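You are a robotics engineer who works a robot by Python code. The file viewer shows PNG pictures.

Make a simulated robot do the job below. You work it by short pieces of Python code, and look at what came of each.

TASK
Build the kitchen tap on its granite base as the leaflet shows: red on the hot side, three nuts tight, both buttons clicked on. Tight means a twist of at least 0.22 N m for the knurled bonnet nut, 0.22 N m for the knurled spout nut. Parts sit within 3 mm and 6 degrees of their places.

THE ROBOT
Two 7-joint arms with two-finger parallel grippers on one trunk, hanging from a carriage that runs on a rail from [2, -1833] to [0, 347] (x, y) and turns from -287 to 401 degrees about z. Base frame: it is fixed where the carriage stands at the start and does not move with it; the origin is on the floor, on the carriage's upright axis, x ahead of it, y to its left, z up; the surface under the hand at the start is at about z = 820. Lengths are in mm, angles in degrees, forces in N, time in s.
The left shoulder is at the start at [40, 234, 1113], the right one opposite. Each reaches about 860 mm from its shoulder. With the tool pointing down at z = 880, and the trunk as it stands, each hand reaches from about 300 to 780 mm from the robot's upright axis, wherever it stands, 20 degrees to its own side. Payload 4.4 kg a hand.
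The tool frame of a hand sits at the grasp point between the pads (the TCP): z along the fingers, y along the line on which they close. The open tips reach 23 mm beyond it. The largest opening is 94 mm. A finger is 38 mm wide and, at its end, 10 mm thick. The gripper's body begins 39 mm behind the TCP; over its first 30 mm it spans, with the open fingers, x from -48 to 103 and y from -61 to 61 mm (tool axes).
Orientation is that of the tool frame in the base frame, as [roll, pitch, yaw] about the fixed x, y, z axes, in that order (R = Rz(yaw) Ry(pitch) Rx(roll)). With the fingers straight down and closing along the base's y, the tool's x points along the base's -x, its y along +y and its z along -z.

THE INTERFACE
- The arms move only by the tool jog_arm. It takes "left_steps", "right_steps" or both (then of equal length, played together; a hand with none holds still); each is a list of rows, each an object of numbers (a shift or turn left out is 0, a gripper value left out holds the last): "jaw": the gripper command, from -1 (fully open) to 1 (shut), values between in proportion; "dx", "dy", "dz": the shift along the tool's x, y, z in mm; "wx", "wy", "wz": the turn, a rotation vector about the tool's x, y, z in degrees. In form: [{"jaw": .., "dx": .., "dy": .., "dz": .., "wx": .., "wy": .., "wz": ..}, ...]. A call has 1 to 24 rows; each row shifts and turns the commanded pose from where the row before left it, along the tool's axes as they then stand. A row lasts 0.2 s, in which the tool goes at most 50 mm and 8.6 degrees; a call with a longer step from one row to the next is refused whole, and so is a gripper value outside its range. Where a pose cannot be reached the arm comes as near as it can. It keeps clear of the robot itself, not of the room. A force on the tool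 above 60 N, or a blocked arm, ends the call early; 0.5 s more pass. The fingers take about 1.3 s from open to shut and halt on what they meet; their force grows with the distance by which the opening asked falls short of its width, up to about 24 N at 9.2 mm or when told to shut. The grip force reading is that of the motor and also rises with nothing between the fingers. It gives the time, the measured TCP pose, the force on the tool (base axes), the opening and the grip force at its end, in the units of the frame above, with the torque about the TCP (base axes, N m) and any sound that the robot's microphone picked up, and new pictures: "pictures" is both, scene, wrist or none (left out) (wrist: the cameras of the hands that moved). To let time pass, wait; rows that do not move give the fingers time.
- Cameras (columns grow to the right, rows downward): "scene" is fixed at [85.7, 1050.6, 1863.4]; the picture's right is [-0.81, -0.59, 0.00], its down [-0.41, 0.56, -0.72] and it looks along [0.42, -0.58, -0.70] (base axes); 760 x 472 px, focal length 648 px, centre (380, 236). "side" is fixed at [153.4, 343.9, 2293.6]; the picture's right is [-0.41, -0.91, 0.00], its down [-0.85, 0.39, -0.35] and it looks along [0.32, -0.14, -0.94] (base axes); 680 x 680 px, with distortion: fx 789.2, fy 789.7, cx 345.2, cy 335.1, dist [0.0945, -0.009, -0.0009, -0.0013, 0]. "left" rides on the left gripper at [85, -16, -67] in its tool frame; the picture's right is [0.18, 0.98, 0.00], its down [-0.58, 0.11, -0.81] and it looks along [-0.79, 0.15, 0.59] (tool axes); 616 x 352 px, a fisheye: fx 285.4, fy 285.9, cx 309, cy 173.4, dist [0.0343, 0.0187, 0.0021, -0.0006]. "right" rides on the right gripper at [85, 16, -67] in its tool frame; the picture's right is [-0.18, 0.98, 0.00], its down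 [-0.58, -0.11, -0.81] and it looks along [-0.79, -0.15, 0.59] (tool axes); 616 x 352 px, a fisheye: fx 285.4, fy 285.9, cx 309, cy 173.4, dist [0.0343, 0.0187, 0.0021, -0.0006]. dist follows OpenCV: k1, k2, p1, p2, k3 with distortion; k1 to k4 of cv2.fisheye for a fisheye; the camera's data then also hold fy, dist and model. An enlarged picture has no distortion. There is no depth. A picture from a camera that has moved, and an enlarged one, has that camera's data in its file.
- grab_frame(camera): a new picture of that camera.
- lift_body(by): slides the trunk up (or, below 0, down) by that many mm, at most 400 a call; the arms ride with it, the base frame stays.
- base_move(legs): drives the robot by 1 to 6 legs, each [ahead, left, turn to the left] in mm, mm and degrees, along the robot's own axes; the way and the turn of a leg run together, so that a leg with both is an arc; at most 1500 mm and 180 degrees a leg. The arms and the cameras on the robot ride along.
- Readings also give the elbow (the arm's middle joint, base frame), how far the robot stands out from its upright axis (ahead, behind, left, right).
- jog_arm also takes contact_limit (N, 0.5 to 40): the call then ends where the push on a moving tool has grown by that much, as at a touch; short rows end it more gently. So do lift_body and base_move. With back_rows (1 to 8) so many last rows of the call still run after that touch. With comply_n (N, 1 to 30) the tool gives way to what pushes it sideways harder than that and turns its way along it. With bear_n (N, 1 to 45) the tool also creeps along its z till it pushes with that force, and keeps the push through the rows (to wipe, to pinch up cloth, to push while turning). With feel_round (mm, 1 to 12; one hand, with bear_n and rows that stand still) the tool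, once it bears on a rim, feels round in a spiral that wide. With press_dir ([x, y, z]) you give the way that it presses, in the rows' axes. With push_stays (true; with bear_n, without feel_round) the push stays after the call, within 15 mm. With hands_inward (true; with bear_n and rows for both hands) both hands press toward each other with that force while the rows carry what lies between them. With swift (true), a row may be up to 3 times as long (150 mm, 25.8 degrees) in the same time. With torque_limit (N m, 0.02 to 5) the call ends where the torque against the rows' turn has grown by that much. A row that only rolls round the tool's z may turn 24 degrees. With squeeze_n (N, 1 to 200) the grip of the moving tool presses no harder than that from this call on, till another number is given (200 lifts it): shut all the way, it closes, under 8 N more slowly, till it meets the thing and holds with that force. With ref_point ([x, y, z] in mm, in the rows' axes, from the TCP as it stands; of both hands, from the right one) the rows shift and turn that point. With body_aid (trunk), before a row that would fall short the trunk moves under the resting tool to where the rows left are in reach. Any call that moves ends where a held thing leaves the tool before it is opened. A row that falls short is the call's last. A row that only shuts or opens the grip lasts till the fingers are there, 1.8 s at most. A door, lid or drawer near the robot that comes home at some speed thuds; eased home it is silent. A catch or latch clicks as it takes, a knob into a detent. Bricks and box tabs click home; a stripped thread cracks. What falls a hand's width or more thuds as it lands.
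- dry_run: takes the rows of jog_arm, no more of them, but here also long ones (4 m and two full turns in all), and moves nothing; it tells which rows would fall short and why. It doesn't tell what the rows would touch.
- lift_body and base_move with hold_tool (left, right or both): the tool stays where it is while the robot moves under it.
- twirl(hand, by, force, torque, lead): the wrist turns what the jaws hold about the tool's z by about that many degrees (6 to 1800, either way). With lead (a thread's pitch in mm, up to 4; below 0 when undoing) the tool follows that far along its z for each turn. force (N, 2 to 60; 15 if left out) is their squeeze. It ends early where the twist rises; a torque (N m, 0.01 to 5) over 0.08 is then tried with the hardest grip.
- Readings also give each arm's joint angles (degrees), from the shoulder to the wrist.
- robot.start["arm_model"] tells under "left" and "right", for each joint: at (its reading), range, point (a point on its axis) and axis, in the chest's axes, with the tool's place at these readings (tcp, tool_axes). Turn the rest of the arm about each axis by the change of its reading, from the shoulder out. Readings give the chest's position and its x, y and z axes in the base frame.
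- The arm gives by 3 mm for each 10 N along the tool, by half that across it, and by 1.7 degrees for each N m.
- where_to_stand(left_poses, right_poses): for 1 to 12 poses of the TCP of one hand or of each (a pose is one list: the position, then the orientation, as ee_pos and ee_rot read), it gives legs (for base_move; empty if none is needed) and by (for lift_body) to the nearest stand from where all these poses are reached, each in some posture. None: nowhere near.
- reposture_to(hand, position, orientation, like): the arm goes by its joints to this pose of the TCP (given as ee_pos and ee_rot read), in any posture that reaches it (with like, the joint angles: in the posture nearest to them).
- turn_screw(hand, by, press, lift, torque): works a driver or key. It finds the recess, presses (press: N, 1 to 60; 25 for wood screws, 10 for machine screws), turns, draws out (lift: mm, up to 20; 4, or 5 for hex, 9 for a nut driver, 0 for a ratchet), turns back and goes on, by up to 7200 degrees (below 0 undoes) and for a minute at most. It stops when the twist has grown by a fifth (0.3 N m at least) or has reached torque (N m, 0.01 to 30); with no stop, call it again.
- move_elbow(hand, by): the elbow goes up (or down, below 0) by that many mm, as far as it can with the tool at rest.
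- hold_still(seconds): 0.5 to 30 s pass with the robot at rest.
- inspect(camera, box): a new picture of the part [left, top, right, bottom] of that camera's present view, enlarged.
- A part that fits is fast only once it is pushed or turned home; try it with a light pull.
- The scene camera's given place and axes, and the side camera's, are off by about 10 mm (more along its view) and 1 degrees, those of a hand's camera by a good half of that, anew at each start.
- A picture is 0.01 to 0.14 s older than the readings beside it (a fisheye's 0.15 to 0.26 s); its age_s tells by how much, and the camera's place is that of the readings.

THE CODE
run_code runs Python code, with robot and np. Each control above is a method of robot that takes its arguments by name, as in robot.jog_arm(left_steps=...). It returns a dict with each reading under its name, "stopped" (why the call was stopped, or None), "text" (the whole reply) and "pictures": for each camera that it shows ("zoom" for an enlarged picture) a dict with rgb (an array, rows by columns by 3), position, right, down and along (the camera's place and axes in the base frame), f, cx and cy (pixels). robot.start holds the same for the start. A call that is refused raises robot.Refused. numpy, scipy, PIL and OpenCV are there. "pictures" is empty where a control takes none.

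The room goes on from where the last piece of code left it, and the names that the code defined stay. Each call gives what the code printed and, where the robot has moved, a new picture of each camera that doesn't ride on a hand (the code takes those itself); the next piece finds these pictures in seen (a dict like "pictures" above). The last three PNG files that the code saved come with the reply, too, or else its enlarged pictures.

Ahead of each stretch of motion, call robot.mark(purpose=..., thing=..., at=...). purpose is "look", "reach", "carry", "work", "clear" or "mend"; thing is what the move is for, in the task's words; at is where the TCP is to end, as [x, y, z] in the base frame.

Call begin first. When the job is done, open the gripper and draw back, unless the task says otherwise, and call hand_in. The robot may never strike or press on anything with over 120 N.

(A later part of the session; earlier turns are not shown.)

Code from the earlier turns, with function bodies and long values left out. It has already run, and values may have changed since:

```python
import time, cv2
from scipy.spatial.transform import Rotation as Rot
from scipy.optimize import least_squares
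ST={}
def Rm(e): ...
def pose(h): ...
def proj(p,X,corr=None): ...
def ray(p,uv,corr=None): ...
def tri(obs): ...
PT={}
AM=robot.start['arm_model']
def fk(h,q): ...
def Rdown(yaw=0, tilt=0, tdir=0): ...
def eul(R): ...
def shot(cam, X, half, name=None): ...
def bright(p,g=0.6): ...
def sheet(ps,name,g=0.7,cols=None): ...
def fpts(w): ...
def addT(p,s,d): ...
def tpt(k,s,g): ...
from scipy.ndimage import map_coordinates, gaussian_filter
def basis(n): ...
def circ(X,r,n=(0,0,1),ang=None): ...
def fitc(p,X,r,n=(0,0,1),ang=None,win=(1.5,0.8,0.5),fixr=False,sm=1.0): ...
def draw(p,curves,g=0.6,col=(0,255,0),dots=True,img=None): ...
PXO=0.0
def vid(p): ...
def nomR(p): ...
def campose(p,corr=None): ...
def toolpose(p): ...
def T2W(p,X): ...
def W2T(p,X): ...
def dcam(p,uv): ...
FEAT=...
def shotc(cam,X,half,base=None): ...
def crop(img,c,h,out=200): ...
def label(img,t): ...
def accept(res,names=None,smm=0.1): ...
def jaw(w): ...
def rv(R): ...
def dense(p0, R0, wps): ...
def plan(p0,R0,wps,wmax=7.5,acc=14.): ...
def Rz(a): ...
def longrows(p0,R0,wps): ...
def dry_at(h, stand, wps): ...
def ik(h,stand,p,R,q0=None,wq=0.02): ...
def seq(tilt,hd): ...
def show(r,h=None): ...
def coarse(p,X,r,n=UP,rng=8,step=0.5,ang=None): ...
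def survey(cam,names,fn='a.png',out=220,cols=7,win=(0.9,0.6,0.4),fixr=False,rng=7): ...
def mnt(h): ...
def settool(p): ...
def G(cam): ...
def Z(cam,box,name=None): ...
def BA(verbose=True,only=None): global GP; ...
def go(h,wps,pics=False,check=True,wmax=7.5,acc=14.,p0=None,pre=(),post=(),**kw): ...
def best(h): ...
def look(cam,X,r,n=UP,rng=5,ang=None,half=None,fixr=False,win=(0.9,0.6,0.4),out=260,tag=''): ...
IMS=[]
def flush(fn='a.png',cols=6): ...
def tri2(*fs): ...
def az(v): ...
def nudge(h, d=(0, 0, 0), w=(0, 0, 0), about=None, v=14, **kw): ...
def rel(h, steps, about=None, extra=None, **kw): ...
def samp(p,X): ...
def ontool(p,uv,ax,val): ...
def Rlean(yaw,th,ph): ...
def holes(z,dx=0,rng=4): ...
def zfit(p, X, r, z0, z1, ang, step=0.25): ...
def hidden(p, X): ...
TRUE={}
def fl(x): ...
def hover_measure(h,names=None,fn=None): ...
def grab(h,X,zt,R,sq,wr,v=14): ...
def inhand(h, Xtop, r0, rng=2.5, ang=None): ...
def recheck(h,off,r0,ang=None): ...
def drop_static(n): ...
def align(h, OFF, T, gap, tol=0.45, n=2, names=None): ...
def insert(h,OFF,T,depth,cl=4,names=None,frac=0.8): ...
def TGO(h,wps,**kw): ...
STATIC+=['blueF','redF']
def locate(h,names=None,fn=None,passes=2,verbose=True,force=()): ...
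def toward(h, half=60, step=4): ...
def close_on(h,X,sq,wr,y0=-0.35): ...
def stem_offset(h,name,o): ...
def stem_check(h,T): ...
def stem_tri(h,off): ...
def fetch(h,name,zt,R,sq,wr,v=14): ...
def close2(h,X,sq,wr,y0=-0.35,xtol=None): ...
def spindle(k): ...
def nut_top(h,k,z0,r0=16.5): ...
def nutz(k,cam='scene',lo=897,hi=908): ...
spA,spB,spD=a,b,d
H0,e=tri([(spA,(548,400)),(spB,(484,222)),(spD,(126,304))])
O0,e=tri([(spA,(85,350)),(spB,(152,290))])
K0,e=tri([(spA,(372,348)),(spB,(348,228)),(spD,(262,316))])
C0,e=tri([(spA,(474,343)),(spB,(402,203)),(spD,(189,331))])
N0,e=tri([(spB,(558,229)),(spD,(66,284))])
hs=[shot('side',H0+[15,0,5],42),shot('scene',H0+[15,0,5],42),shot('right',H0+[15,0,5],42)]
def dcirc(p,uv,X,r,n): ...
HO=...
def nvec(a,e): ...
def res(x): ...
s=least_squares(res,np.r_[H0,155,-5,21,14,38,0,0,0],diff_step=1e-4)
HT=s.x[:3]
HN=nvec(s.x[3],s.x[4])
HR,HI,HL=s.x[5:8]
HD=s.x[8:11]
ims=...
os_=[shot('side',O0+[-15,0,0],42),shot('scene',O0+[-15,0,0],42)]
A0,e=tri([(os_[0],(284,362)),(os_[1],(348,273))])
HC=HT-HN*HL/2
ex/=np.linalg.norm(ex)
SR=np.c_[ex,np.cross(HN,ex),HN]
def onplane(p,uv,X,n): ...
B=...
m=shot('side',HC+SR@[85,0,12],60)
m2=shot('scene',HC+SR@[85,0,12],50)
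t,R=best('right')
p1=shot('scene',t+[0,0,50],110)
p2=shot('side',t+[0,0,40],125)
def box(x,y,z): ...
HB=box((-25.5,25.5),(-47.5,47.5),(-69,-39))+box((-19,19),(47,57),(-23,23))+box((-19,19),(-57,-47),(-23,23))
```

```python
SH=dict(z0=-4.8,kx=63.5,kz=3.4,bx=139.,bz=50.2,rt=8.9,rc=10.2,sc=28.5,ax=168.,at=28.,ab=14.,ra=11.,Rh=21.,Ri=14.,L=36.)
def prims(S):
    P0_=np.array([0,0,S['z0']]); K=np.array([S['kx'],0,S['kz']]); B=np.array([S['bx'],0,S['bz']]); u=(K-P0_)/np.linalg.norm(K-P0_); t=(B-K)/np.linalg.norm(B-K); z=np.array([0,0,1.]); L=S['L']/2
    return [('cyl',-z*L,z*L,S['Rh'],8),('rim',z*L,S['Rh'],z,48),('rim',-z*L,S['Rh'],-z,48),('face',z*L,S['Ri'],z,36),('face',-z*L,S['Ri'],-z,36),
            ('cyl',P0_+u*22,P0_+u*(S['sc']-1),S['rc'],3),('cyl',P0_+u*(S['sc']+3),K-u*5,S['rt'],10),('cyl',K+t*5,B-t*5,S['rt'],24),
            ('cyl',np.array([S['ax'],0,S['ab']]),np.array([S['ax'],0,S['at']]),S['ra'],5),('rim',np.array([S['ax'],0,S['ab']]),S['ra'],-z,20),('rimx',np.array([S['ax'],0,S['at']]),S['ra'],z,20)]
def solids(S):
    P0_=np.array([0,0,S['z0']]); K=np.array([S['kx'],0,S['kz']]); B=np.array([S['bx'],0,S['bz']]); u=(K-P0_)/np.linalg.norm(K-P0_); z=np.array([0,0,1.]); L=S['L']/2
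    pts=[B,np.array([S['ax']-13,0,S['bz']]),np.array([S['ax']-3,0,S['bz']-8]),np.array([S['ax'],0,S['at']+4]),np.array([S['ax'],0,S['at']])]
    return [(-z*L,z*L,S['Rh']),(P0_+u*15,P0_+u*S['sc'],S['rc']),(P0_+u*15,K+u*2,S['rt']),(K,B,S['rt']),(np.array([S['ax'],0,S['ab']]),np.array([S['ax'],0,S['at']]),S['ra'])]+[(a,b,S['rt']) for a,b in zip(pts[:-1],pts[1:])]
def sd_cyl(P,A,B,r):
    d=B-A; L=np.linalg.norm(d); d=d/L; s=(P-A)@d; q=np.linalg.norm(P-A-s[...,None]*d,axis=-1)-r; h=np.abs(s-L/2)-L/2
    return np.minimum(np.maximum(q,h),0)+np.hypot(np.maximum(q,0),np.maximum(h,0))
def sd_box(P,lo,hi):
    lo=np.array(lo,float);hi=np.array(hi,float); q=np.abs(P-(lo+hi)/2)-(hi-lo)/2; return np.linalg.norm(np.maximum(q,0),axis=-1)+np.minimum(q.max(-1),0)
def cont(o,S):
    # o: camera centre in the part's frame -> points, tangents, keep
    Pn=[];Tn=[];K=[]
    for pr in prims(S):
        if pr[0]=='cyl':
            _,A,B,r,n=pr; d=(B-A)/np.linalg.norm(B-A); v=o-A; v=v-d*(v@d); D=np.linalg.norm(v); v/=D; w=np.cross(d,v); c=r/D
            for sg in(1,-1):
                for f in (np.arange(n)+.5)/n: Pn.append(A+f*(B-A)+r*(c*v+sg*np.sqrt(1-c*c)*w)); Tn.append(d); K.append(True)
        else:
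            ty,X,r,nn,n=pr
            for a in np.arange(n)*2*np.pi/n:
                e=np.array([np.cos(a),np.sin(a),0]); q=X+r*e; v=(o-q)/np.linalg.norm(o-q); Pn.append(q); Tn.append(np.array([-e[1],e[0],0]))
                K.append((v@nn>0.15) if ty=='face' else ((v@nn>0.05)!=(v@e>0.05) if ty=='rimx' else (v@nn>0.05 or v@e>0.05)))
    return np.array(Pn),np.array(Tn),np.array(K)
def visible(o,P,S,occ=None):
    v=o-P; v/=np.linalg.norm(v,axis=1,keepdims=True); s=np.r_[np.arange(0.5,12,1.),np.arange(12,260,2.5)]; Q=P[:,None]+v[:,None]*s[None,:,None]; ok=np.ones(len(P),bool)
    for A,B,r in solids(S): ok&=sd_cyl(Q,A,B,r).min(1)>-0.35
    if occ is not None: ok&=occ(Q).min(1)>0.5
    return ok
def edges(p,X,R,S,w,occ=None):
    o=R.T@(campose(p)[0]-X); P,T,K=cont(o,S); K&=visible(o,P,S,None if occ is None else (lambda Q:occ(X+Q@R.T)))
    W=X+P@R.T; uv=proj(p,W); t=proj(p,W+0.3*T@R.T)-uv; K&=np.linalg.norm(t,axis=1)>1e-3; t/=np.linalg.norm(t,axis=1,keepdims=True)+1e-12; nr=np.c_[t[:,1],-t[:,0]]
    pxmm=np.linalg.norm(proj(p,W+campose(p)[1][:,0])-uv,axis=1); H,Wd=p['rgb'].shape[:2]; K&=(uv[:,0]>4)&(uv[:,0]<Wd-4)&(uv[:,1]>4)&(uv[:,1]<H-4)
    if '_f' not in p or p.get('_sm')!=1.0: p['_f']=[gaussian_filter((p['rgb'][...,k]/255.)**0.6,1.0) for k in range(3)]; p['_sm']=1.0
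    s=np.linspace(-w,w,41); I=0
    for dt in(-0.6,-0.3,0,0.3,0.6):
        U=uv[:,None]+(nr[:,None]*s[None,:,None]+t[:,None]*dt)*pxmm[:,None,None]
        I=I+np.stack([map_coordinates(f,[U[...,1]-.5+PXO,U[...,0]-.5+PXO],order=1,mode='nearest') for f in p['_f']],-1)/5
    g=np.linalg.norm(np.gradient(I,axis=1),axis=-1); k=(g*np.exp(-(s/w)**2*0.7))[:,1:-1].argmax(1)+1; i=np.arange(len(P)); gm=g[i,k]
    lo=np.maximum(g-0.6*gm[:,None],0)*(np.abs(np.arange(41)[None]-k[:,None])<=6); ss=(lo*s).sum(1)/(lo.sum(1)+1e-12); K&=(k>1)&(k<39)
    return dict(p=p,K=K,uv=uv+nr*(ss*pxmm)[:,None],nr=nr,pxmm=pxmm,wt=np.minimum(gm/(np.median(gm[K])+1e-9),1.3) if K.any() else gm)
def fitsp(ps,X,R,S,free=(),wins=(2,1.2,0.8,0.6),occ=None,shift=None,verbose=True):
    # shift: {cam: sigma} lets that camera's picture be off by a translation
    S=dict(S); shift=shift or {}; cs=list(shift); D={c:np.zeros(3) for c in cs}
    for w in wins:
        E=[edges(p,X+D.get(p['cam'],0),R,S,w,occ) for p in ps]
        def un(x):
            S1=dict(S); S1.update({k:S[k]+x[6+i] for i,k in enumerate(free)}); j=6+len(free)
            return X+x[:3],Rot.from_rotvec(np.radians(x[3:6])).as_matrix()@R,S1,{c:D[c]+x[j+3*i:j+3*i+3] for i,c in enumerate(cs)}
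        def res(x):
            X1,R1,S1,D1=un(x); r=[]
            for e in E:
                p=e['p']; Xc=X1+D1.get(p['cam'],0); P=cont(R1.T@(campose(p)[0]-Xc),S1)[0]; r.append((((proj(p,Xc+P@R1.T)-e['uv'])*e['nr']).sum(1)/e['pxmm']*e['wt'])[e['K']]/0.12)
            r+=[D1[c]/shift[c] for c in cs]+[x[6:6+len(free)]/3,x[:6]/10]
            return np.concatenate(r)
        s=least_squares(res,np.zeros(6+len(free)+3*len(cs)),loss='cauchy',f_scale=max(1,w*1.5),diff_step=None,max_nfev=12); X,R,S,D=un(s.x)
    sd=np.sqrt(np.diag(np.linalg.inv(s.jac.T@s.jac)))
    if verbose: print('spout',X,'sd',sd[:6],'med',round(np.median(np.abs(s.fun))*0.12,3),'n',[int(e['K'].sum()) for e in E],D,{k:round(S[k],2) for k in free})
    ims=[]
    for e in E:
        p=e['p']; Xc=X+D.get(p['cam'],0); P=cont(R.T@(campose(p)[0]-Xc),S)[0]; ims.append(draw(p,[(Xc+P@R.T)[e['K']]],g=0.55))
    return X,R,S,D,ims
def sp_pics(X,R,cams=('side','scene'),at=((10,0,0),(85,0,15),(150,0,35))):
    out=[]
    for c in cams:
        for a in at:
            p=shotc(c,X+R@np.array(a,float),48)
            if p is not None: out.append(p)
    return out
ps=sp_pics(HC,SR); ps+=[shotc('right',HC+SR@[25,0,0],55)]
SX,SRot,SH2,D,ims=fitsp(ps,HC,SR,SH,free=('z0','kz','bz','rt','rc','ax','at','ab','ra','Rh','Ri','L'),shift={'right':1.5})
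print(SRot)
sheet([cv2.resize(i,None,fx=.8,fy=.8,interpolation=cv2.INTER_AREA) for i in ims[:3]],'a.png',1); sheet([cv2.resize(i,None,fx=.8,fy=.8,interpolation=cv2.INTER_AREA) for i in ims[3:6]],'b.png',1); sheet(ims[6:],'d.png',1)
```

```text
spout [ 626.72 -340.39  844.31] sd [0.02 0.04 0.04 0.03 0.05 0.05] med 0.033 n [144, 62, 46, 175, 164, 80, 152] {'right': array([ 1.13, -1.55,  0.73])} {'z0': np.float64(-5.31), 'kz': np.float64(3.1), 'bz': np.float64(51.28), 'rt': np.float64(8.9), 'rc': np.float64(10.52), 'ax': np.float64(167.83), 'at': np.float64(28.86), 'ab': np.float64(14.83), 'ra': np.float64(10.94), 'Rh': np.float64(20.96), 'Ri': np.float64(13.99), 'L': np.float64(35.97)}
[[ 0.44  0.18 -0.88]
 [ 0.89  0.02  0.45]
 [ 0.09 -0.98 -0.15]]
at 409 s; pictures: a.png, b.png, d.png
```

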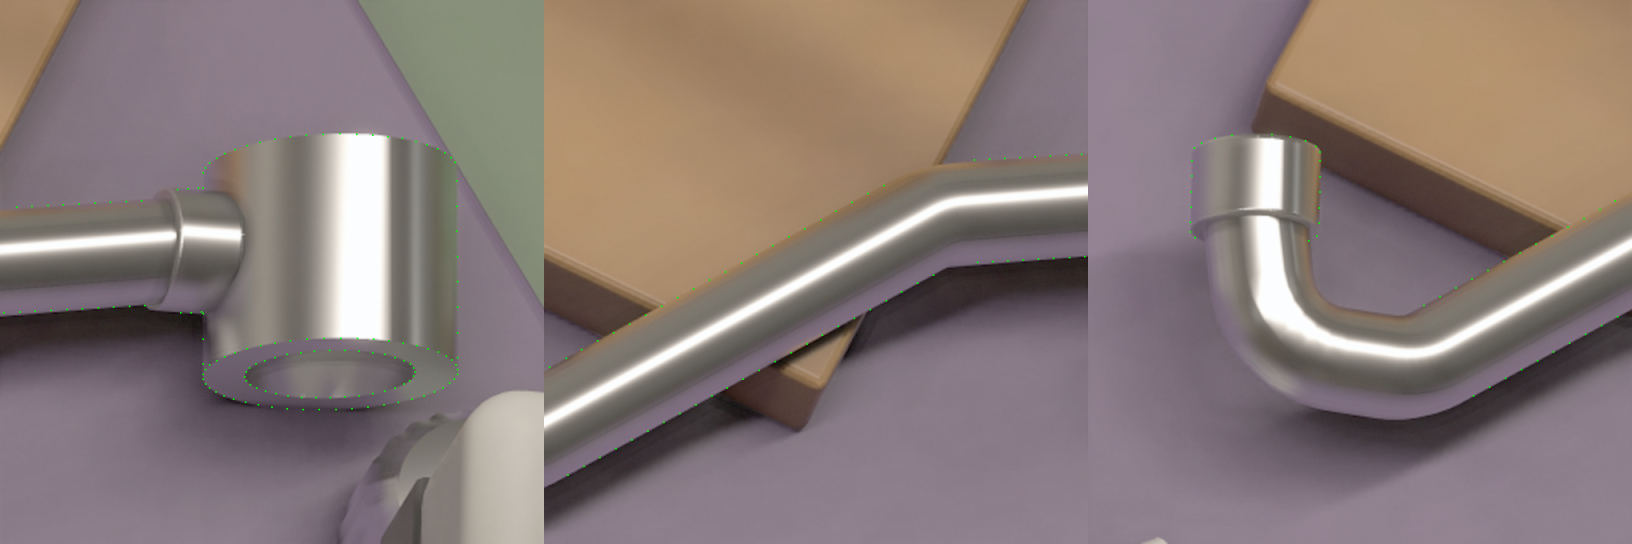

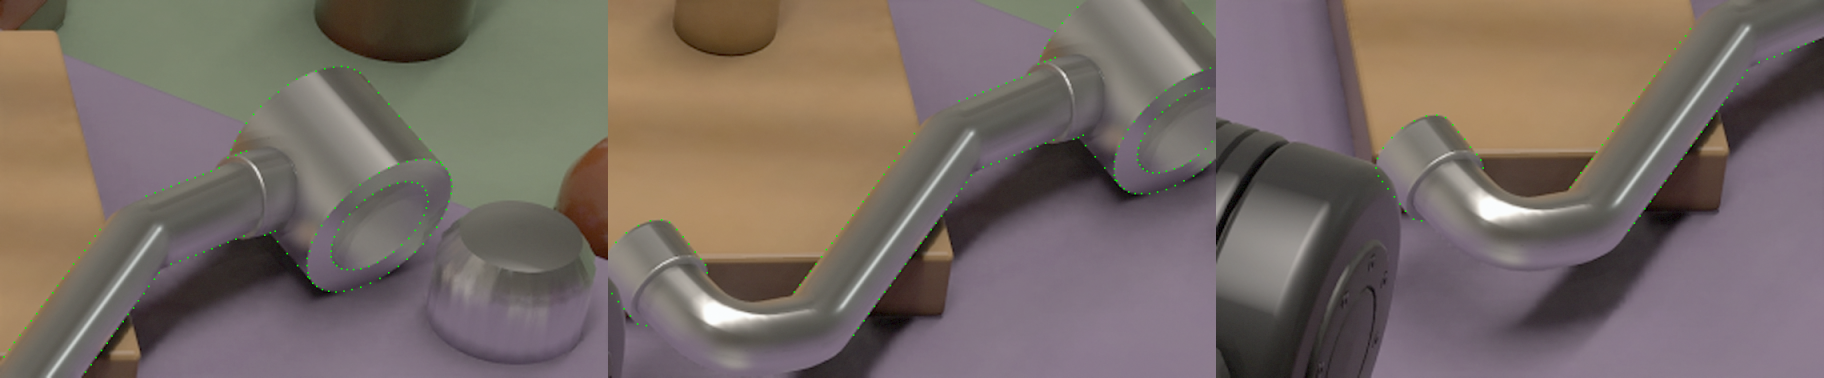

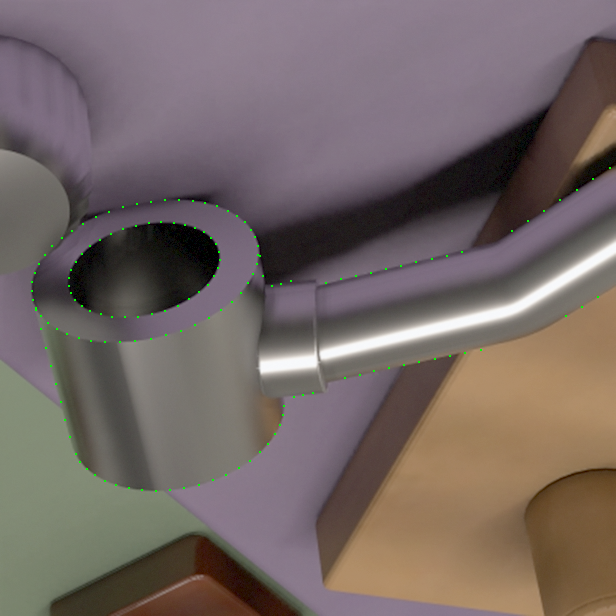

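```python
SH=SH2; SX0,SR0=SX.copy(),SRot.copy()
s=G('side'); c=G('scene')
print('rod base',tri([(s,(562,187)),(c,(484.5,111.5))]),'rod top',tri([(s,(589,133)),(c,(487,52))]))
def boxpts(x,y,z,st=4):
    g=[np.linspace(a,b,max(2,int(abs(b-a)/st)+1)) for a,b in(x,y,z)]; P=np.array(np.meshgrid(*g,indexing='ij')); m=np.zeros(P.shape[1:],bool); m[[0,-1]]=1; m[:,[0,-1]]=1; m[:,:,[0,-1]]=1
    return P[:,m].T
def handpts(h,w):
    sy=16 if h=='right' else -16; D={}
    D['finger']=np.r_[boxpts((-19,19),(w/2,w/2+10),(0,23),3),boxpts((-19,19),(-w/2-10,-w/2),(0,23),3),boxpts((-19,19),(w/2,w/2+14),(-45,0)),boxpts((-19,19),(-w/2-14,-w/2),(-45,0))]
    D['housing']=boxpts((-25.5,25.5),(-47.5,47.5),(-88,-39),5); D['block']=boxpts((-48,-25),(-22,22),(-88,-42),5)
    D['cam']=np.r_[boxpts((68,104),(sy-17,sy+17),(-88,-49),6),np.linspace([30,sy*.3,-92],[80,sy,-72],10)+[0,0,8]]
    u=np.random.RandomState(0).randn(500,3); u/=np.linalg.norm(u,axis=1,keepdims=True)
    D['wrist']=np.r_[u*62+[0,0,-162],circ([0,0,-95],35)]
    return D
bx=np.array([717.3-634.6,-361.75+251]); bx/=np.linalg.norm(bx); BRm=np.array([[bx[0],bx[1],0],[-bx[1],bx[0],0],[0,0,1]])
V=lambda *a:np.array(a,float)
def vc(P,X,r,z0,z1): return sd_cyl(P,V(X[0],X[1],z0),V(X[0],X[1],z1),r)
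ENV={'table':lambda P:sd_box(P,(390,-1500,700),(1030,1500,822)),'granite':lambda P:sd_box(P,(512,-32,800),(648,304,851.5)),'plate':lambda P:sd_box(P,(550,3,800),(610,268,863)),
 'hot':lambda P:np.minimum(vc(P,PT['hot'],17.5,860,902),vc(P,PT['hot'],4.5,860,937)),'cold':lambda P:np.minimum(vc(P,PT['cold'],17.5,860,902),vc(P,PT['cold'],4.5,860,937)),
 'mid':lambda P:np.minimum(vc(P,PT['mid'],13.5,860,933.5),vc(P,PT['mid'],21,860,870)),
 'board':lambda P:sd_box((P-V(634.6,-251,0))@BRm.T,(0,0,800),(139,91,842)),'peg':lambda P:vc(P,(730,-303.6),13,840,876),'cap':lambda P:vc(P,(581.8,-347),19.5,820,843.5),
 'hA':lambda P:vc(P,PT['hA'],29,820,842),'hB':lambda P:vc(P,PT['hB'],29,820,842),'ring2':lambda P:vc(P,PT['ring2'],21,820,829),'bellA':lambda P:vc(P,PT['bellA'],24,820,863),'bellB':lambda P:vc(P,PT['bellB'],24,820,863),
 'leaflet':lambda P:sd_box(P,(790,-160,800),(1000,260,1085))}
def clear(h,p,R,w,skip=(),n=4):
    out=[]
    for k,Q in handpts(h,w).items():
        W=p+Q@R.T
        for e,f in ENV.items():
            if e not in skip: out.append((round(float(f(W).min()),1),k,e))
    return sorted(out)[:n]
def sp_sdf(P,X=np.zeros(3),R=np.eye(3)):
    Q=(P-X)@R; return np.min([sd_cyl(Q,A,B,r) for A,B,r in solids(SH)],axis=0)
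P0_=V(0,0,SH['z0']); K_=V(SH['kx'],0,SH['kz']); U_=(K_-P0_)/np.linalg.norm(K_-P0_); N_=V(-U_[2],0,U_[0])
def grasp(s,phi,psi,d):
    # in the spout's frame: pad middle s along the first straight, tips d beyond the tube's axis
    f,q=np.radians([phi,psi]); a0=np.cos(f)*V(0,1,0)-np.sin(f)*N_; z=np.cos(q)*a0-np.sin(q)*U_; x=np.cos(q)*U_+np.sin(q)*a0
    return P0_+U_*s-z*(23-d),np.c_[x,np.cross(z,x),z]
FX=V(PT['mid'][0],PT['mid'][1],888.0); FR=Rz(0.14)
for phi in(20,26,32,38):
  for psi in(0,10,20):
    g,Rg=grasp(48,phi,psi,12); 
    print(phi,psi,'tilt',round(np.degrees(np.arccos(-(SR0@Rg)[2,2]))),'pick',clear('right',SX0+SR0@g,SR0@Rg,32,n=3),'\n     place',clear('right',FX+FR@g,FR@Rg,32,n=3),'own',{k:round(float(sp_sdf(g+Q@Rg.T).min()),1) for k,Q in handpts('right',17.8).items() if k!='wrist'})
```

```text
rod base (array([ 785.43, -447.81,  790.13]), array([5.39, 5.39])) rod top (array([ 799.86, -456.81,  970.64]), array([1.64, 1.64]))
20 0 tilt 30 pick [(2.1, 'finger', 'table'), (4.7, 'finger', 'board'), (30.7, 'finger', 'cap')] 
     place [(-8.0, 'block', 'hot'), (-4.2, 'housing', 'plate'), (0.6, 'wrist', 'hot')] own {'finger': -1.9, 'housing': 26.9, 'block': 25.5, 'cam': 47.2}
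20 10 tilt 30 pick [(1.9, 'finger', 'table'), (2.5, 'finger', 'board'), (33.2, 'finger', 'cap')] 
     place [(-2.4, 'block', 'hot'), (-0.2, 'finger', 'plate'), (4.6, 'housing', 'plate')] own {'finger': -2.1, 'housing': 32.6, 'block': 33.5, 'cam': 28.7}
20 20 tilt 33 pick [(-0.6, 'finger', 'table'), (0.0, 'finger', 'board'), (33.7, 'housing', 'board')] 
     place [(-1.1, 'finger', 'plate'), (7.0, 'finger', 'mid'), (8.8, 'finger', 'granite')] own {'finger': -2.5, 'housing': 25.0, 'block': 41.6, 'cam': 8.7}
26 0 tilt 36 pick [(0.4, 'finger', 'table'), (4.8, 'finger', 'board'), (30.2, 'finger', 'cap')] 
     place [(-0.6, 'block', 'hot'), (1.6, 'finger', 'plate'), (2.0, 'housing', 'plate')] own {'finger': -1.8, 'housing': 25.7, 'block': 24.0, 'cam': 44.6}
26 10 tilt 36 pick [(0.5, 'finger', 'table'), (4.8, 'finger', 'board'), (33.5, 'finger', 'cap')] 
     place [(-0.2, 'finger', 'plate'), (1.7, 'block', 'hot'), (6.1, 'housing', 'plate')] own {'finger': -2.0, 'housing': 31.5, 'block': 32.1, 'cam': 27.7}
26 20 tilt 38 pick [(-1.9, 'finger', 'table'), (2.4, 'finger', 'board'), (30.8, 'housing', 'board')] 
     place [(-1.1, 'finger', 'plate'), (7.1, 'finger', 'mid'), (8.4, 'finger', 'granite')] own {'finger': -2.5, 'housing': 23.6, 'block': 40.2, 'cam': 7.8}
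32 0 tilt 42 pick [(-0.9, 'finger', 'table'), (3.6, 'finger', 'board'), (26.7, 'block', 'cap')] 
     place [(1.6, 'block', 'hot'), (1.6, 'finger', 'plate'), (3.0, 'housing', 'hot')] own {'finger': -1.7, 'housing': 24.7, 'block': 23.1, 'cam': 41.4}
32 10 tilt 42 pick [(-0.6, 'finger', 'table'), (4.3, 'finger', 'board'), (31.2, 'housing', 'table')] 
     place [(-0.2, 'finger', 'plate'), (8.2, 'block', 'hot'), (8.4, 'finger', 'granite')] own {'finger': -1.9, 'housing': 30.4, 'block': 31.2, 'cam': 26.6}
32 20 tilt 43 pick [(-2.8, 'finger', 'table'), (4.9, 'finger', 'board'), (26.8, 'housing', 'table')] 
     place [(-1.2, 'finger', 'plate'), (7.3, 'finger', 'mid'), (8.1, 'finger', 'granite')] own {'finger': -2.4, 'housing': 22.2, 'block': 39.3, 'cam': 6.8}
38 0 tilt 48 pick [(-2.0, 'finger', 'table'), (2.4, 'finger', 'board'), (21.2, 'block', 'cap')] 
     place [(1.6, 'finger', 'plate'), (2.9, 'housing', 'hot'), (5.5, 'block', 'hot')] own {'finger': -1.6, 'housing': 24.1, 'block': 22.2, 'cam': 37.8}
38 10 tilt 47 pick [(-1.5, 'finger', 'table'), (2.9, 'finger', 'board'), (24.4, 'housing', 'table')] 
     place [(0.1, 'finger', 'plate'), (8.0, 'block', 'hot'), (8.5, 'finger', 'mid')] own {'finger': -1.7, 'housing': 29.3, 'block': 30.4, 'cam': 23.5}
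38 20 tilt 49 pick [(-3.5, 'finger', 'table'), (4.1, 'finger', 'board'), (20.5, 'housing', 'table')] 
     place [(-0.1, 'finger', 'plate'), (7.5, 'finger', 'mid'), (8.1, 'finger', 'granite')] own {'finger': -2.3, 'housing': 21.0, 'block': 38.6, 'cam': 5.7}
at 409 s; pictures: none, as the robot has not moved
```

```python
for phi,psi,d in[(26,12,9),(28,14,9),(30,14,9),(30,12,10)]:
    g,Rg=grasp(48,phi,psi,d); print(phi,psi,d,'pick',clear('right',SX0+SR0@g,SR0@Rg,28,n=3),'\n     place',clear('right',FX+FR@g,FR@Rg,25,n=4),'own',{k:round(float(sp_sdf(g+Q@Rg.T).min()),1) for k,Q in handpts('right',17.8).items() if k!='wrist'})
IMS.clear()
f1=look('scene',N0,12.5,rng=3,tag='cap'); f2=look('right',N0,12.5,rng=3,tag='cap'); print(f1['X'],f1['r'],f2['X'],f2['r'],tri2(f1,f2)); flush('b.png')
print(STATIC,FEAT)
sv=survey('right',['hA','hB','rbtn','bbtn','ring2'],'a.png',rng=4)
```

```text
26 12 9 pick [(3.6, 'finger', 'table'), (5.5, 'finger', 'board'), (34.3, 'finger', 'cap')] 
     place [(1.1, 'finger', 'plate'), (2.9, 'block', 'hot'), (8.6, 'finger', 'mid'), (9.0, 'housing', 'plate')] own {'finger': -2.0, 'housing': 32.7, 'block': 36.8, 'cam': 26.2}
28 14 9 pick [(2.7, 'finger', 'table'), (5.3, 'finger', 'board'), (34.8, 'finger', 'cap')] 
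     place [(1.7, 'finger', 'plate'), (6.9, 'block', 'hot'), (8.5, 'finger', 'mid'), (12.3, 'housing', 'plate')] own {'finger': -2.2, 'housing': 30.7, 'block': 38.0, 'cam': 21.8}
30 14 9 pick [(2.3, 'finger', 'table'), (4.9, 'finger', 'board'), (34.1, 'housing', 'table')] 
     place [(1.9, 'finger', 'plate'), (8.6, 'finger', 'mid'), (9.1, 'block', 'hot'), (13.4, 'finger', 'granite')] own {'finger': -2.1, 'housing': 30.3, 'block': 37.7, 'cam': 21.5}
30 12 10 pick [(2.0, 'finger', 'table'), (4.6, 'finger', 'board'), (34.2, 'housing', 'table')] 
     place [(1.1, 'finger', 'plate'), (7.5, 'block', 'hot'), (8.4, 'finger', 'mid'), (12.3, 'housing', 'plate')] own {'finger': -2.1, 'housing': 31.0, 'block': 35.1, 'cam': 24.8}
[ 579.04 -345.55  842.31] 12.411524711395709 [ 580.05 -346.25  842.31] 12.622918654089009 (array([ 579.48, -345.95,  842.37]), array([0.45, 0.45]))
['mid', 'bellA', 'bellB', 'ring2', 'hA', 'hB', 'rbtn', 'bbtn'] {'cold': (10.7, (0, 0, 1)), 'hot': (10.7, (0, 0, 1)), 'mid': (8.7, (0, 0, 1)), 'nutA': (5.45, (0, 0, 1)), 'nutB': (5.45, (0, 0, 1)), 'bellA': (18.98, (0, 0, 1)), 'bellB': (18.98, (0, 0, 1)), 'ring1': (20.97, (0, 0, 1)), 'ring2': (20.97, (0, 0, 1)), 'seat1': (3.92, (0, 0, 1)), 'seat2': (3.92, (0, 0, 1)), 'hA': (6, (0, 0, 1)), 'hB': (6, (0, 0, 1)), 'rbtn': (7.98, (0, 0, 1)), 'bbtn': (7.98, (0, 0, 1)), 'gh_l': (14.27, (0, 0, 1)), 'gh_m': (14.27, (0, 0, 1)), 'gh_r': (14.27, (0, 0, 1)), 'ph_l': (14.27, array([ 0.26, -0.04,  0.96])), 'ph_m': (14.27, array([ 0.26, -0.04,  0.96])), 'ph_r': (14.27, array([ 0.26, -0.04,  0.96])), 'blueF': (12.48, (0, 0, 1)), 'redF': (12.48, (0, 0, 1))}
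at 409 s; pictures: b.png, a.png
```

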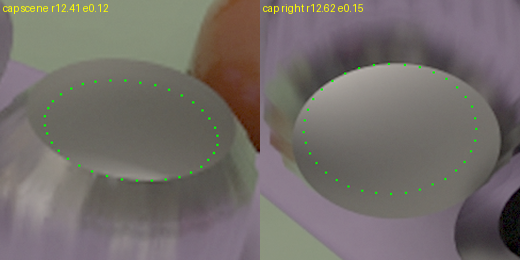

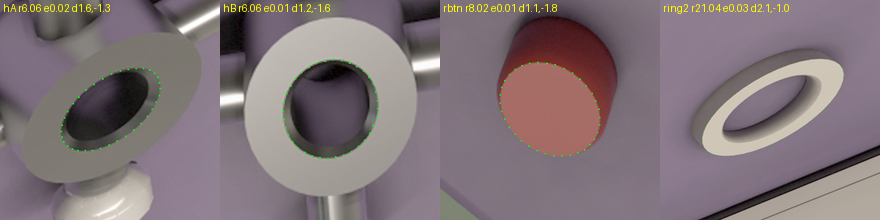

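```python
accept(sv); PT['cap']=N0.copy(); FEAT['cap']=(15.0,(0,0,1)); IMS.clear()
f1=look('scene',N0,15,rng=2,tag='cap'); f2=look('right',N0,15,rng=2,tag='cap'); print(f1['X'],f1['r'],f2['X'],f2['r'],tri2(f1,f2)); flush('b.png')
accept({'cap':(f1['p'],f1['X'],f1['r'],f1['e'])}); accept({'cap':(f2['p'],f2['X'],f2['r'],f2['e'])})
BA(only=['cap','hA','hB','rbtn','bbtn','ring2','mid','hot','cold'])
print(ST['chest position'],ST['chest axes'],ST['left_elbow'] if 'left_elbow' in ST else [k for k in ST])
t,R=TRUE['left']; print(t)
robot.mark(purpose='clear',thing='white ring',at=[500,230,1040])
r=TGO('left',[dict(p=[t[0],t[1],1000],v=30,r=25),dict(p=[500,230,1040],R=Rdown(-30),v=40)],post=[])
```

```text
[ 580.17 -348.18  842.31] 15.09577050513761 [ 582.6  -347.26  842.31] 15.260923092358535 (array([ 579.57, -345.03,  845.24]), array([0.79, 0.79]))
bbtn [485.27 -88.29 834.17] [0.54 0.5  0.9 ] si0.0 sc0.0 le0.0
cap [ 578.76 -343.58  846.19] [0.77 0.65 0.94] sc0.0 ri0.0
cold [579.38 236.85 892.83] [0.49 0.46 0.96] sc1.1 ri1.8 le2.2 si0.0
hA [ 633.08 -116.34  841.09] [0.55 0.47 0.84] si0.0 le0.0 ri0.0 sc0.1 ri0.0
hB [ 500.49 -248.44  841.11] [0.63 0.54 0.85] si0.0 sc0.1 ri0.0
hot [580.    33.64 892.84] [0.53 0.46 0.96] ri1.4 le0.9 le0.0 si0.0
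mid [579.83 135.24 927.57] [0.57 0.46 1.26] sc2.9 ri1.0 si0.0
rbtn [ 451.28 -347.83  834.18] [0.71 0.64 0.91] si0.0 sc0.0 le0.0 ri0.0
ring2 [739.2  -44.76 828.84] [0.52 0.46 0.84] si0.0 sc0.0 le0.0 ri0.0 ri0.0
scene [-1.76  4.89 -2.21 -0.23  0.3  -0.27] [1.36 1.54 1.3  0.06 0.06 0.05]
side [-0.19 -2.16  2.26  0.08 -0.26 -0.44] [1.76 2.49 1.2  0.09 0.07 0.05]
left [3.68 0.35 7.07 0.21 0.62 0.56] [0.24 0.5  0.74 0.06 0.06 0.06]
right [ -4.12  -0.92 -10.62  -0.05  -0.49  -0.18] [0.24 0.53 0.87 0.11 0.08 0.06]
left [ 335.5  304.8 1221.8] [-0.23 -0.44  0.27  0.04 -0.02 -0.03]
right [ 502.3  -62.9 1155.1] [ 0.64 -1.32  1.   -0.01 -0.04  0.  ]
left [ 392.   115.5 1170.5] [-0.18  0.53 -0.81  0.01  0.05  0.01]
left [ 832.5  588.2 1013.9] [ 0.41  0.37 -0.52 -0.01 -0.01  0.01]
left [847.4 592.4 926.7] [-0.27 -0.13  0.57 -0.02  0.    0.01]
right [ 401.3 -189.5 1104.3] [-0.3   0.64 -0.39  0.02  0.03  0.01]
gp [ 18.77  22.49 -28.76  48.58  25.27 -48.44  40.11  22.06]
[-0.0, 121.7, 1061.6] [[0.8621, -0.5067, 0.0], [0.5067, 0.8621, 0.0], [0.0, 0.0, 1.0]] [497.1, 453.6, 1049.5]
[580.78 135.59 897.56]
t 411.2 left pos [ 497.5  230.2 1038.8] rot [179.8   0.  149.9] F [-0.2 -0.1  0.6] T [0.   0.02 0.04] w 58.1 gf 0.0 q [ 100.   73.  -75.  125.  107. -108.   56.]
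  >> ["left joints allow a turn about the tool's z of: [230.0, -110.0]"]
  rows 10 err [-2.5  0.2 -1.2] [ 0.17 -0.1  -0.1 ] cam err [-0.21  0.28 -0.17] [ 0.17 -0.15 -0.19]
at 411 s; pictures: scene, side, b.png
```

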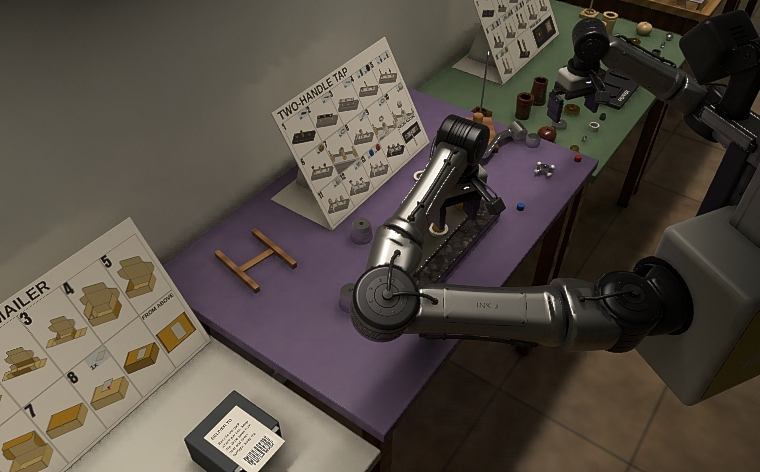

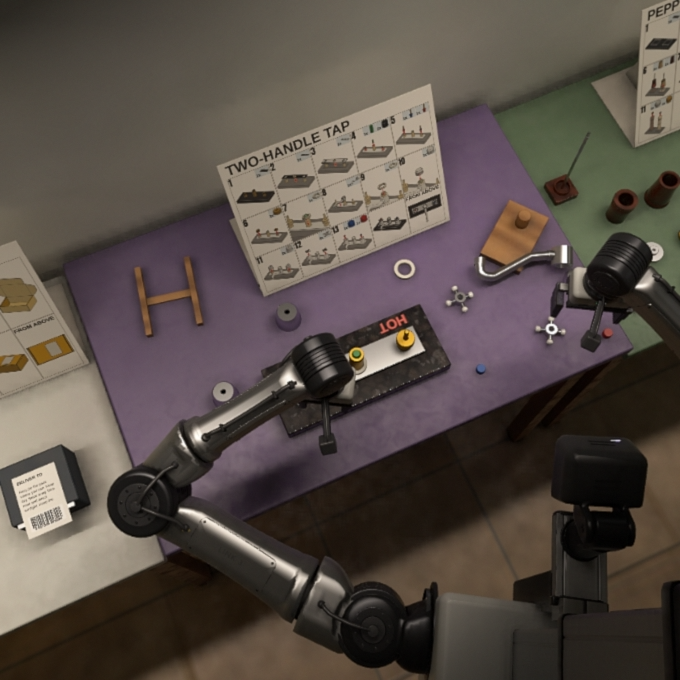

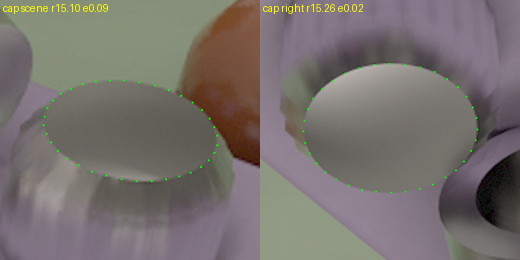

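```python
ps=sp_pics(SX0,SR0); SX0,SR0,_,_,_=fitsp(ps,SX0,SR0,SH,wins=(1.2,0.8,0.6))
FX=V(PT['mid'][0],PT['mid'][1],888.0)
g,Rg=grasp(48,28,14,9); Pp,Rp=SX0+SR0@g,SR0@Rg; Pq,Rq=FX+FR@g,FR@Rg
print(Pp,Rp,Pq,Rq,sep='\n')
for stand in[(121.7,30,1061.6),(121.7,30,1120),(121.7,35,1100)]:
    print(stand); q=np.array(ST['right_joint angles'])
    for nm,p,R in[('now',*pose('right')),('pick',Pp,Rp),('place',Pq,Rq),('ring2',V(739,-44,847),Rdown(0)),('mid',V(580,135,935),Rdown(20)),('cap',V(580,-345,847),Rdown(-20)),('bellB',V(735,214,860),Rdown(20)),('bellA',V(634,385,860),Rdown(30)),('cold',V(580,237,950),Rdown(30)),('hot',V(580,34,950),Rdown(0)),('hB',V(500,-248,847),Rdown(0)),('bbtn',V(485,-88,847),Rdown(0)),('rbtn',V(451,-347,847),Rdown(0))]:
        q,e,J=ik('right',stand,p,R,q); print('  ',nm,q.round(0),round(e,2),'elbow',J[3].round(0))
print(dry_at('right',(121.7,30,1061.6),[dict(p=V(500,-240,1000),R=Rdown(-20)),dict(p=Pp-Rp[:,2]*50,R=Rp),dict(p=Pp,R=Rp),dict(p=Pp+[0,0,100],R=Rp),dict(p=Pq+[0,-100,110],R=Rq),dict(p=Pq+[0,0,80],R=Rq),dict(p=Pq,R=Rq)])['text'])
```

```text
spout [ 627.14 -340.89  844.42] sd [0.02 0.03 0.03 0.04 0.04 0.02] med 0.038 n [144, 62, 47, 172, 158, 78] {} {}
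[ 640.1  -292.78  859.67]
[[ 0.45  0.74  0.5 ]
 [ 0.88 -0.29 -0.36]
 [-0.12  0.61 -0.79]]
[629.96 123.37 895.76]
[[ 0.98  0.12 -0.18]
 [ 0.22 -0.47  0.86]
 [ 0.01 -0.88 -0.48]]
(121.7, 30, 1061.6)
   now [  98.  112.  -70.  124.  104. -115.   75.] 0.01 elbow [ 234. -428. 1057.]
   pick [  91.  103. -104.  111.   46.  -72.  164.] 0.02 elbow [ 292. -410. 1053.]
   place [  99.   67. -119.   95.  164.  -41.  172.] 32.56 elbow [ 469. -262. 1073.]
   ring2 [ 111.   58. -134.   76.  108.  -68.   41.] 0.02 elbow [ 487. -221. 1120.]
   mid [ 122.   47. -128.  106.  107.  -72.   59.] 0.0 elbow [ 489. -165. 1190.]
   cap [ 110.  109. -111.   96.   83.  -89.   38.] 0.01 elbow [ 261. -418. 1019.]
   bellB [  91.   31. -101.   57.   96.  -82.   36.] 0.02 elbow [ 527.  -35. 1063.]
   bellA [  91.   11. -100.   51.   97.  -83.   40.] 0.0 elbow [ 495.   91. 1060.]
   cold [101.  38. -98.  94.  99. -88.  55.] 0.01 elbow [ 522.  -85. 1119.]
   hot [ 105.   68. -100.  113.   97.  -92.   74.] 0.0 elbow [ 462. -270. 1099.]
   hB [  97.  113. -104.  122.   84.  -85.   39.] 0.01 elbow [ 229. -428. 1040.]
   bbtn [  95.   93. -106.  133.   83.  -83.   71.] 0.01 elbow [ 348. -382. 1054.]
   rbtn [  92.  127. -100.  118.   85.  -83.   22.] 0.01 elbow [ 139. -437. 1050.]
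(121.7, 30, 1120)
   now [  95.  116.  -78.  127.   98. -104.   73.] 0.01 elbow [ 211. -432. 1115.]
   pick [  88.  100. -111.  108.   41.  -65.  172.] 0.02 elbow [ 308. -403. 1110.]
   place [  90.   65. -115.   92.  164.  -39.  172.] 8.32 elbow [ 476. -251. 1107.]
   ring2 [ 103.   57. -132.   74.  107.  -63.   40.] 0.02 elbow [ 495. -211. 1149.]
   mid [ 115.   48. -128.  106.  101.  -67.   61.] 0.01 elbow [ 502. -159. 1216.]
   cap [ 104.  107. -117.   94.   85.  -77.   39.] 0.01 elbow [ 270. -416. 1087.]
   bellB [  88.   29. -105.   54.   98.  -76.   34.] 0.02 elbow [ 525.  -25. 1098.]
   bellA [  87.    9. -105.   48.   98.  -77.   39.] 0.0 elbow [ 490.  100. 1092.]
   cold [  99.   37. -105.   95.   97.  -81.   56.] 0.01 elbow [ 525.  -81. 1162.]
   hot [ 103.   68. -107.  113.   92.  -84.   75.] 0.0 elbow [ 463. -269. 1148.]
   hB [  93.  111. -111.  119.   80.  -74.   40.] 0.01 elbow [ 242. -426. 1104.]
   bbtn [  91.   91. -113.  131.   75.  -74.   72.] 0.01 elbow [ 360. -374. 1108.]
   rbtn [  87.  124. -108.  116.   82.  -71.   23.] 0.01 elbow [ 157. -437. 1121.]
(121.7, 35, 1100)
   now [ 100.  122.  -76.  127.  100. -111.   72.] 0.01 elbow [ 217. -419. 1077.]
   pick [ 120.  115. -126.  111.   38.  -76.  156.] 0.02 elbow [ 277. -396. 1015.]
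   place [  98.   73. -122.   97.  164.  -39.  172.] 13.51 elbow [ 479. -256. 1102.]
   ring2 [ 111.   66. -137.   79.  104.  -65.   42.] 0.02 elbow [ 498. -222. 1140.]
   mid [ 121.   55. -132.  111.  102.  -70.   62.] 0.01 elbow [ 508. -166. 1204.]
   cap [ 104.  116. -111.   96.   83.  -82.   37.] 0.01 elbow [ 263. -408. 1056.]
   bellB [  89.   39. -102.   63.   95.  -78.   39.] 0.01 elbow [ 543.  -42. 1087.]
   bellA [  88.   19. -102.   59.   95.  -79.   44.] 0.0 elbow [ 518.   85. 1083.]
   cold [  99.   45. -101.  100.   95.  -85.   58.] 0.01 elbow [ 539.  -86. 1138.]
   hot [ 101.   76. -101.  117.   92.  -89.   75.] 0.0 elbow [ 467. -273. 1117.]
   hB [  92.  120. -107.  121.   81.  -77.   38.] 0.01 elbow [ 231. -417. 1085.]
   bbtn [  92.  100. -110.  134.   77.  -77.   70.] 0.01 elbow [ 350. -375. 1088.]
   rbtn [  88.  133. -105.  117.   84.  -74.   20.] 0.01 elbow [ 147. -422. 1102.]
right hand would fall short: row 5, 6, 7 (row 5: joint 7 at its end (1 is at the shoulder); short by 214.0 mm and 74.0 degrees; another posture of the arm reaches the last pose; with body_aid the robot looks for a place from which the rows are in reach)
at 411 s; pictures: scene, side, 1164_zoom.png, 1165_zoom.png, 1166_zoom.png
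```

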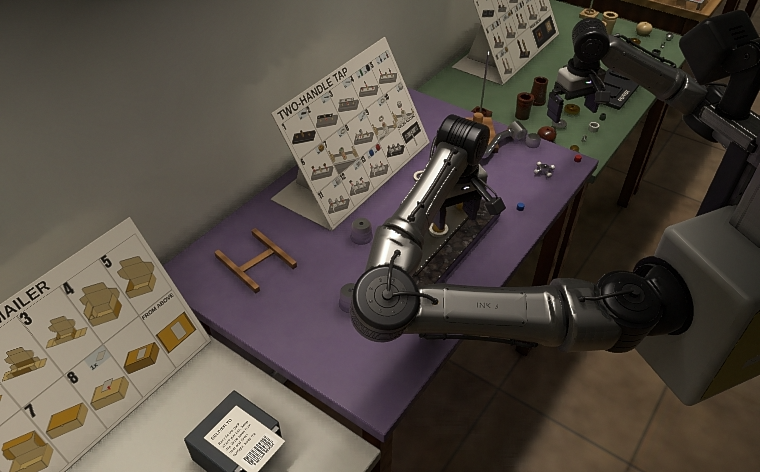

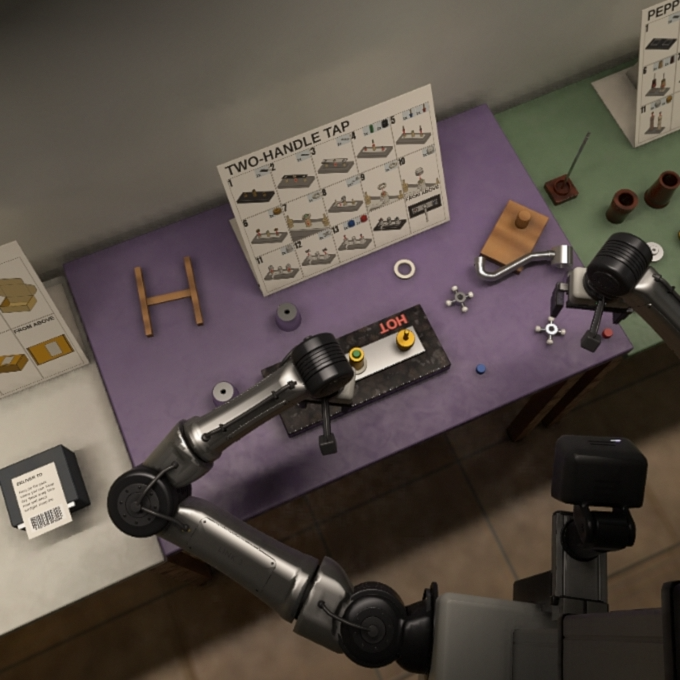

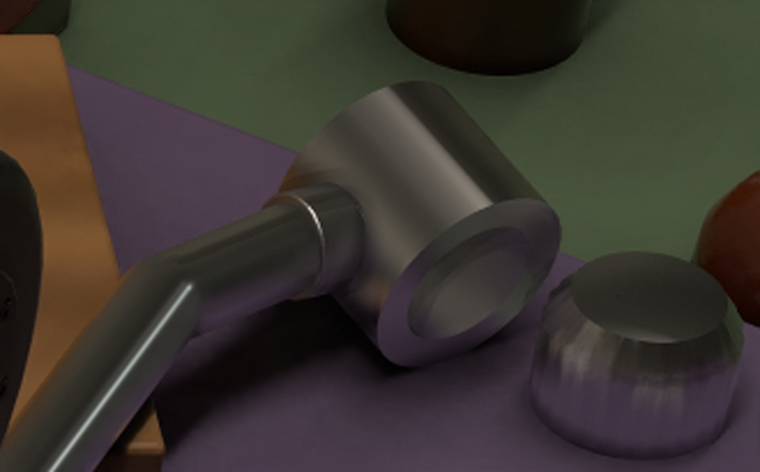

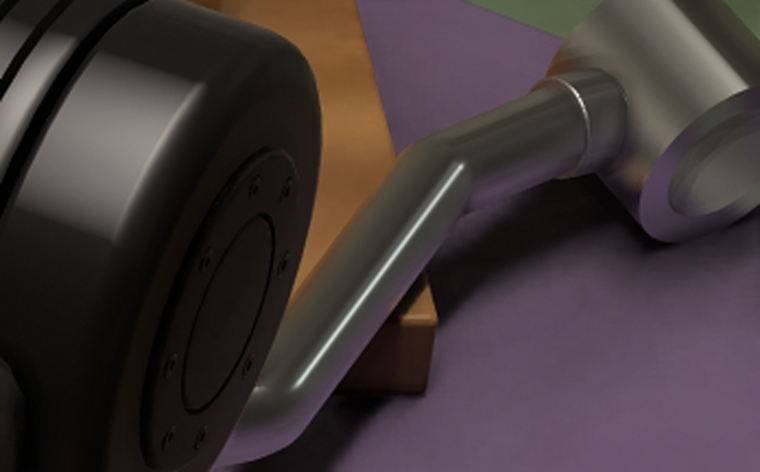

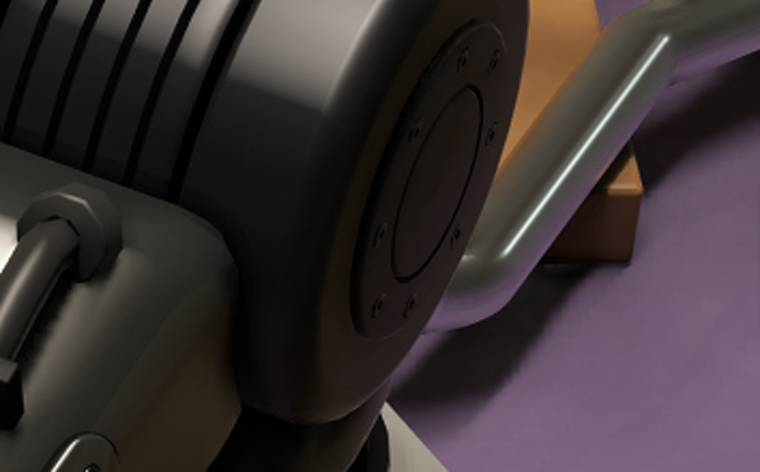

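```python
LO,HI=np.array(AM['right']['range']).T
def swivel(stand,p,R,q0,zs):
    out=[]; c1=V(0,stand[0],stand[2]); A1=Rz(stand[1]); p1=A1.T@(p-c1); R1=A1.T@R; q=np.array(q0,float)
    for z in zs:
        def f(q): a,b,J=fk('right',q); return np.r_[a-p1,rv(R1.T@b)*5,J[3][2]+stand[2]-z]
        s=least_squares(f,q,max_nfev=30)
        if np.abs(s.fun).max()<0.5: q=s.x; out.append((z,q.copy(),np.minimum(q-LO,HI-q).min()))
    return out
for stand in[(121.7,30,1061.6),(121.7,30,1160),(121.7,30,1260),(0,30,1100),(-100,30,1100),(-100,30,1200),(121.7,15,1160)]:
    print(stand)
    for nm,p,R,q0 in[('pick',Pp,Rp,[91,103,-104,111,46,-72,164]),('place',Pq,Rq,[90,65,-115,92,164,-39,172])]:
        for z,q,m in swivel(stand,p,R,q0,[stand[2]+d for d in(0,-50,-100,-150)]): print('   ',nm,round(z),q.round(0),round(m))
```

```text
(121.7, 30, 1061.6)
    pick 1062 [ 85. 103. -98. 111.  47. -71. 165.] 7
    pick 1012 [ 117.  106. -123.  111.   43.  -78.  158.] 14
    pick 962 [ 138.  111. -136.  111.   39.  -84.  151.] 11
    pick 912 [ 152.  118. -141.  111.   34.  -90.  143.] 6
    place 1062 [  93.   67. -109.   96.  154.  -42.  188.] -16
    place 1012 [ 71.  68. -79.  96. 138. -48. 199.] -27
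    place 962 [ 51.  64. -52.  96. 125. -55. 207.] -35
    place 912 [ 39.  58. -32.  96. 114. -64. 213.] -41
(121.7, 30, 1160)
    pick 1160 [ 66.  96. -98. 106.  38. -58. 180.] -8
    pick 1110 [ 120.  101. -143.  106.   36.  -65.  171.] 1
    pick 1060 [ 138.  109. -153.  106.   33.  -70.  162.] -6
    pick 1010 [ 148.  117. -154.  106.   29.  -76.  153.] -7
    place 1160 [  95.   60. -130.   89.  181.  -38.  158.] -17
    place 1110 [  77.   64. -102.   89.  157.  -40.  175.] -3
    place 1060 [ 56.  64. -73.  89. 138. -46. 188.] -16
    place 1010 [ 40.  59. -48.  89. 123. -53. 197.] -25
(121.7, 30, 1260)
    pick 1260 [ 110.   78. -167.   95.   29.  -44.  208.] -36
    pick 1210 [ 10.  86. -54.  95.  29. -51. 191.] -19
    pick 1160 [-24.  76.  -8.  95.  27. -57. 177.] -5
    pick 1110 [-25.  66.   4.  95.  24. -62. 165.] 7
    place 1260 [  96.   37. -164.   78.  233.  -52.  117.] -69
    place 1210 [  83.   52. -132.   78.  196.  -41.  139.] -32
    place 1160 [  66.   57. -102.   78.  167.  -40.  159.] -3
    place 1110 [ 47.  56. -72.  78. 142. -45. 174.] -2
(0, 30, 1100)
    pick 1100 [ 122.   87. -143.  116.   43.  -78.  185.] -13
    pick 1050 [ 181.   96. -196.  116.   39.  -85.  178.] -49
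    pick 1000 [ 174.  105. -182.  116.   35.  -91.  170.] -35
    pick 950 [ 175.  114. -176.  116.   30.  -96.  162.] -29
    place 1100 [  93.   49. -115.   88.  165.  -32.  181.] -9
    place 1050 [ 79.  52. -94.  88. 142. -36. 198.] -26
    place 1000 [ 65.  51. -73.  88. 125. -43. 208.] -36
    place 950 [ 53.  47. -53.  88. 111. -53. 215.] -43
(-100, 30, 1100)
    pick 1100 [  96.   73. -117.  116.   46.  -86.  196.] -24
    pick 1050 [ 65.  74. -80. 116.  42. -93. 189.] -17
    pick 1000 [ 39.  71. -49. 116.  36. -99. 182.] -10
    pick 950 [  25.   64.  -29.  116.   29. -104.  173.] -1
    place 1100 [  92.   35. -116.   77.  170.  -29.  182.] -10
    place 1050 [ 82.  37. -97.  77. 143. -33. 201.] -29
    place 1000 [ 70.  37. -78.  77. 122. -41. 212.] -40
    place 950 [ 60.  34. -58.  77. 106. -51. 218.] -46
(-100, 30, 1200)
    pick 1200 [  97.   63. -137.  108.   42.  -72.  211.] -39
    pick 1150 [  76.   69. -109.  108.   37.  -80.  202.] -30
    pick 1100 [ 49.  69. -76. 108.  32. -86. 193.] -21
    pick 1050 [ 28.  65. -48. 108.  26. -91. 184.] -12
    place 1200 [  94.   21. -147.   68.  227.  -37.  138.] -63
    place 1150 [  84.   30. -122.   68.  188.  -30.  161.] -24
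    place 1100 [ 73.  33. -99.  68. 154. -32. 183.] -11
    place 1050 [ 62.  33. -77.  68. 127. -39. 198.] -26
(121.7, 15, 1160)
    pick 1160 [  98.   71. -129.   97.   43.  -58.  181.] -9
    pick 1110 [ 68.  74. -91.  97.  39. -65. 172.] 0
    pick 1060 [ 39.  72. -54.  97.  35. -71. 163.] 9
    pick 1010 [ 22.  65. -30.  97.  30. -76. 154.] 18
    place 1160 [  94.   34. -131.   75.  189.  -45.  155.] -25
    place 1110 [  83.   40. -109.   75.  164.  -46.  172.] 0
    place 1060 [ 71.  41. -88.  75. 143. -50. 184.] -12
    place 1010 [ 59.  39. -67.  75. 125. -58. 193.] -21
at 411 s; pictures: none, as the robot has not moved
```

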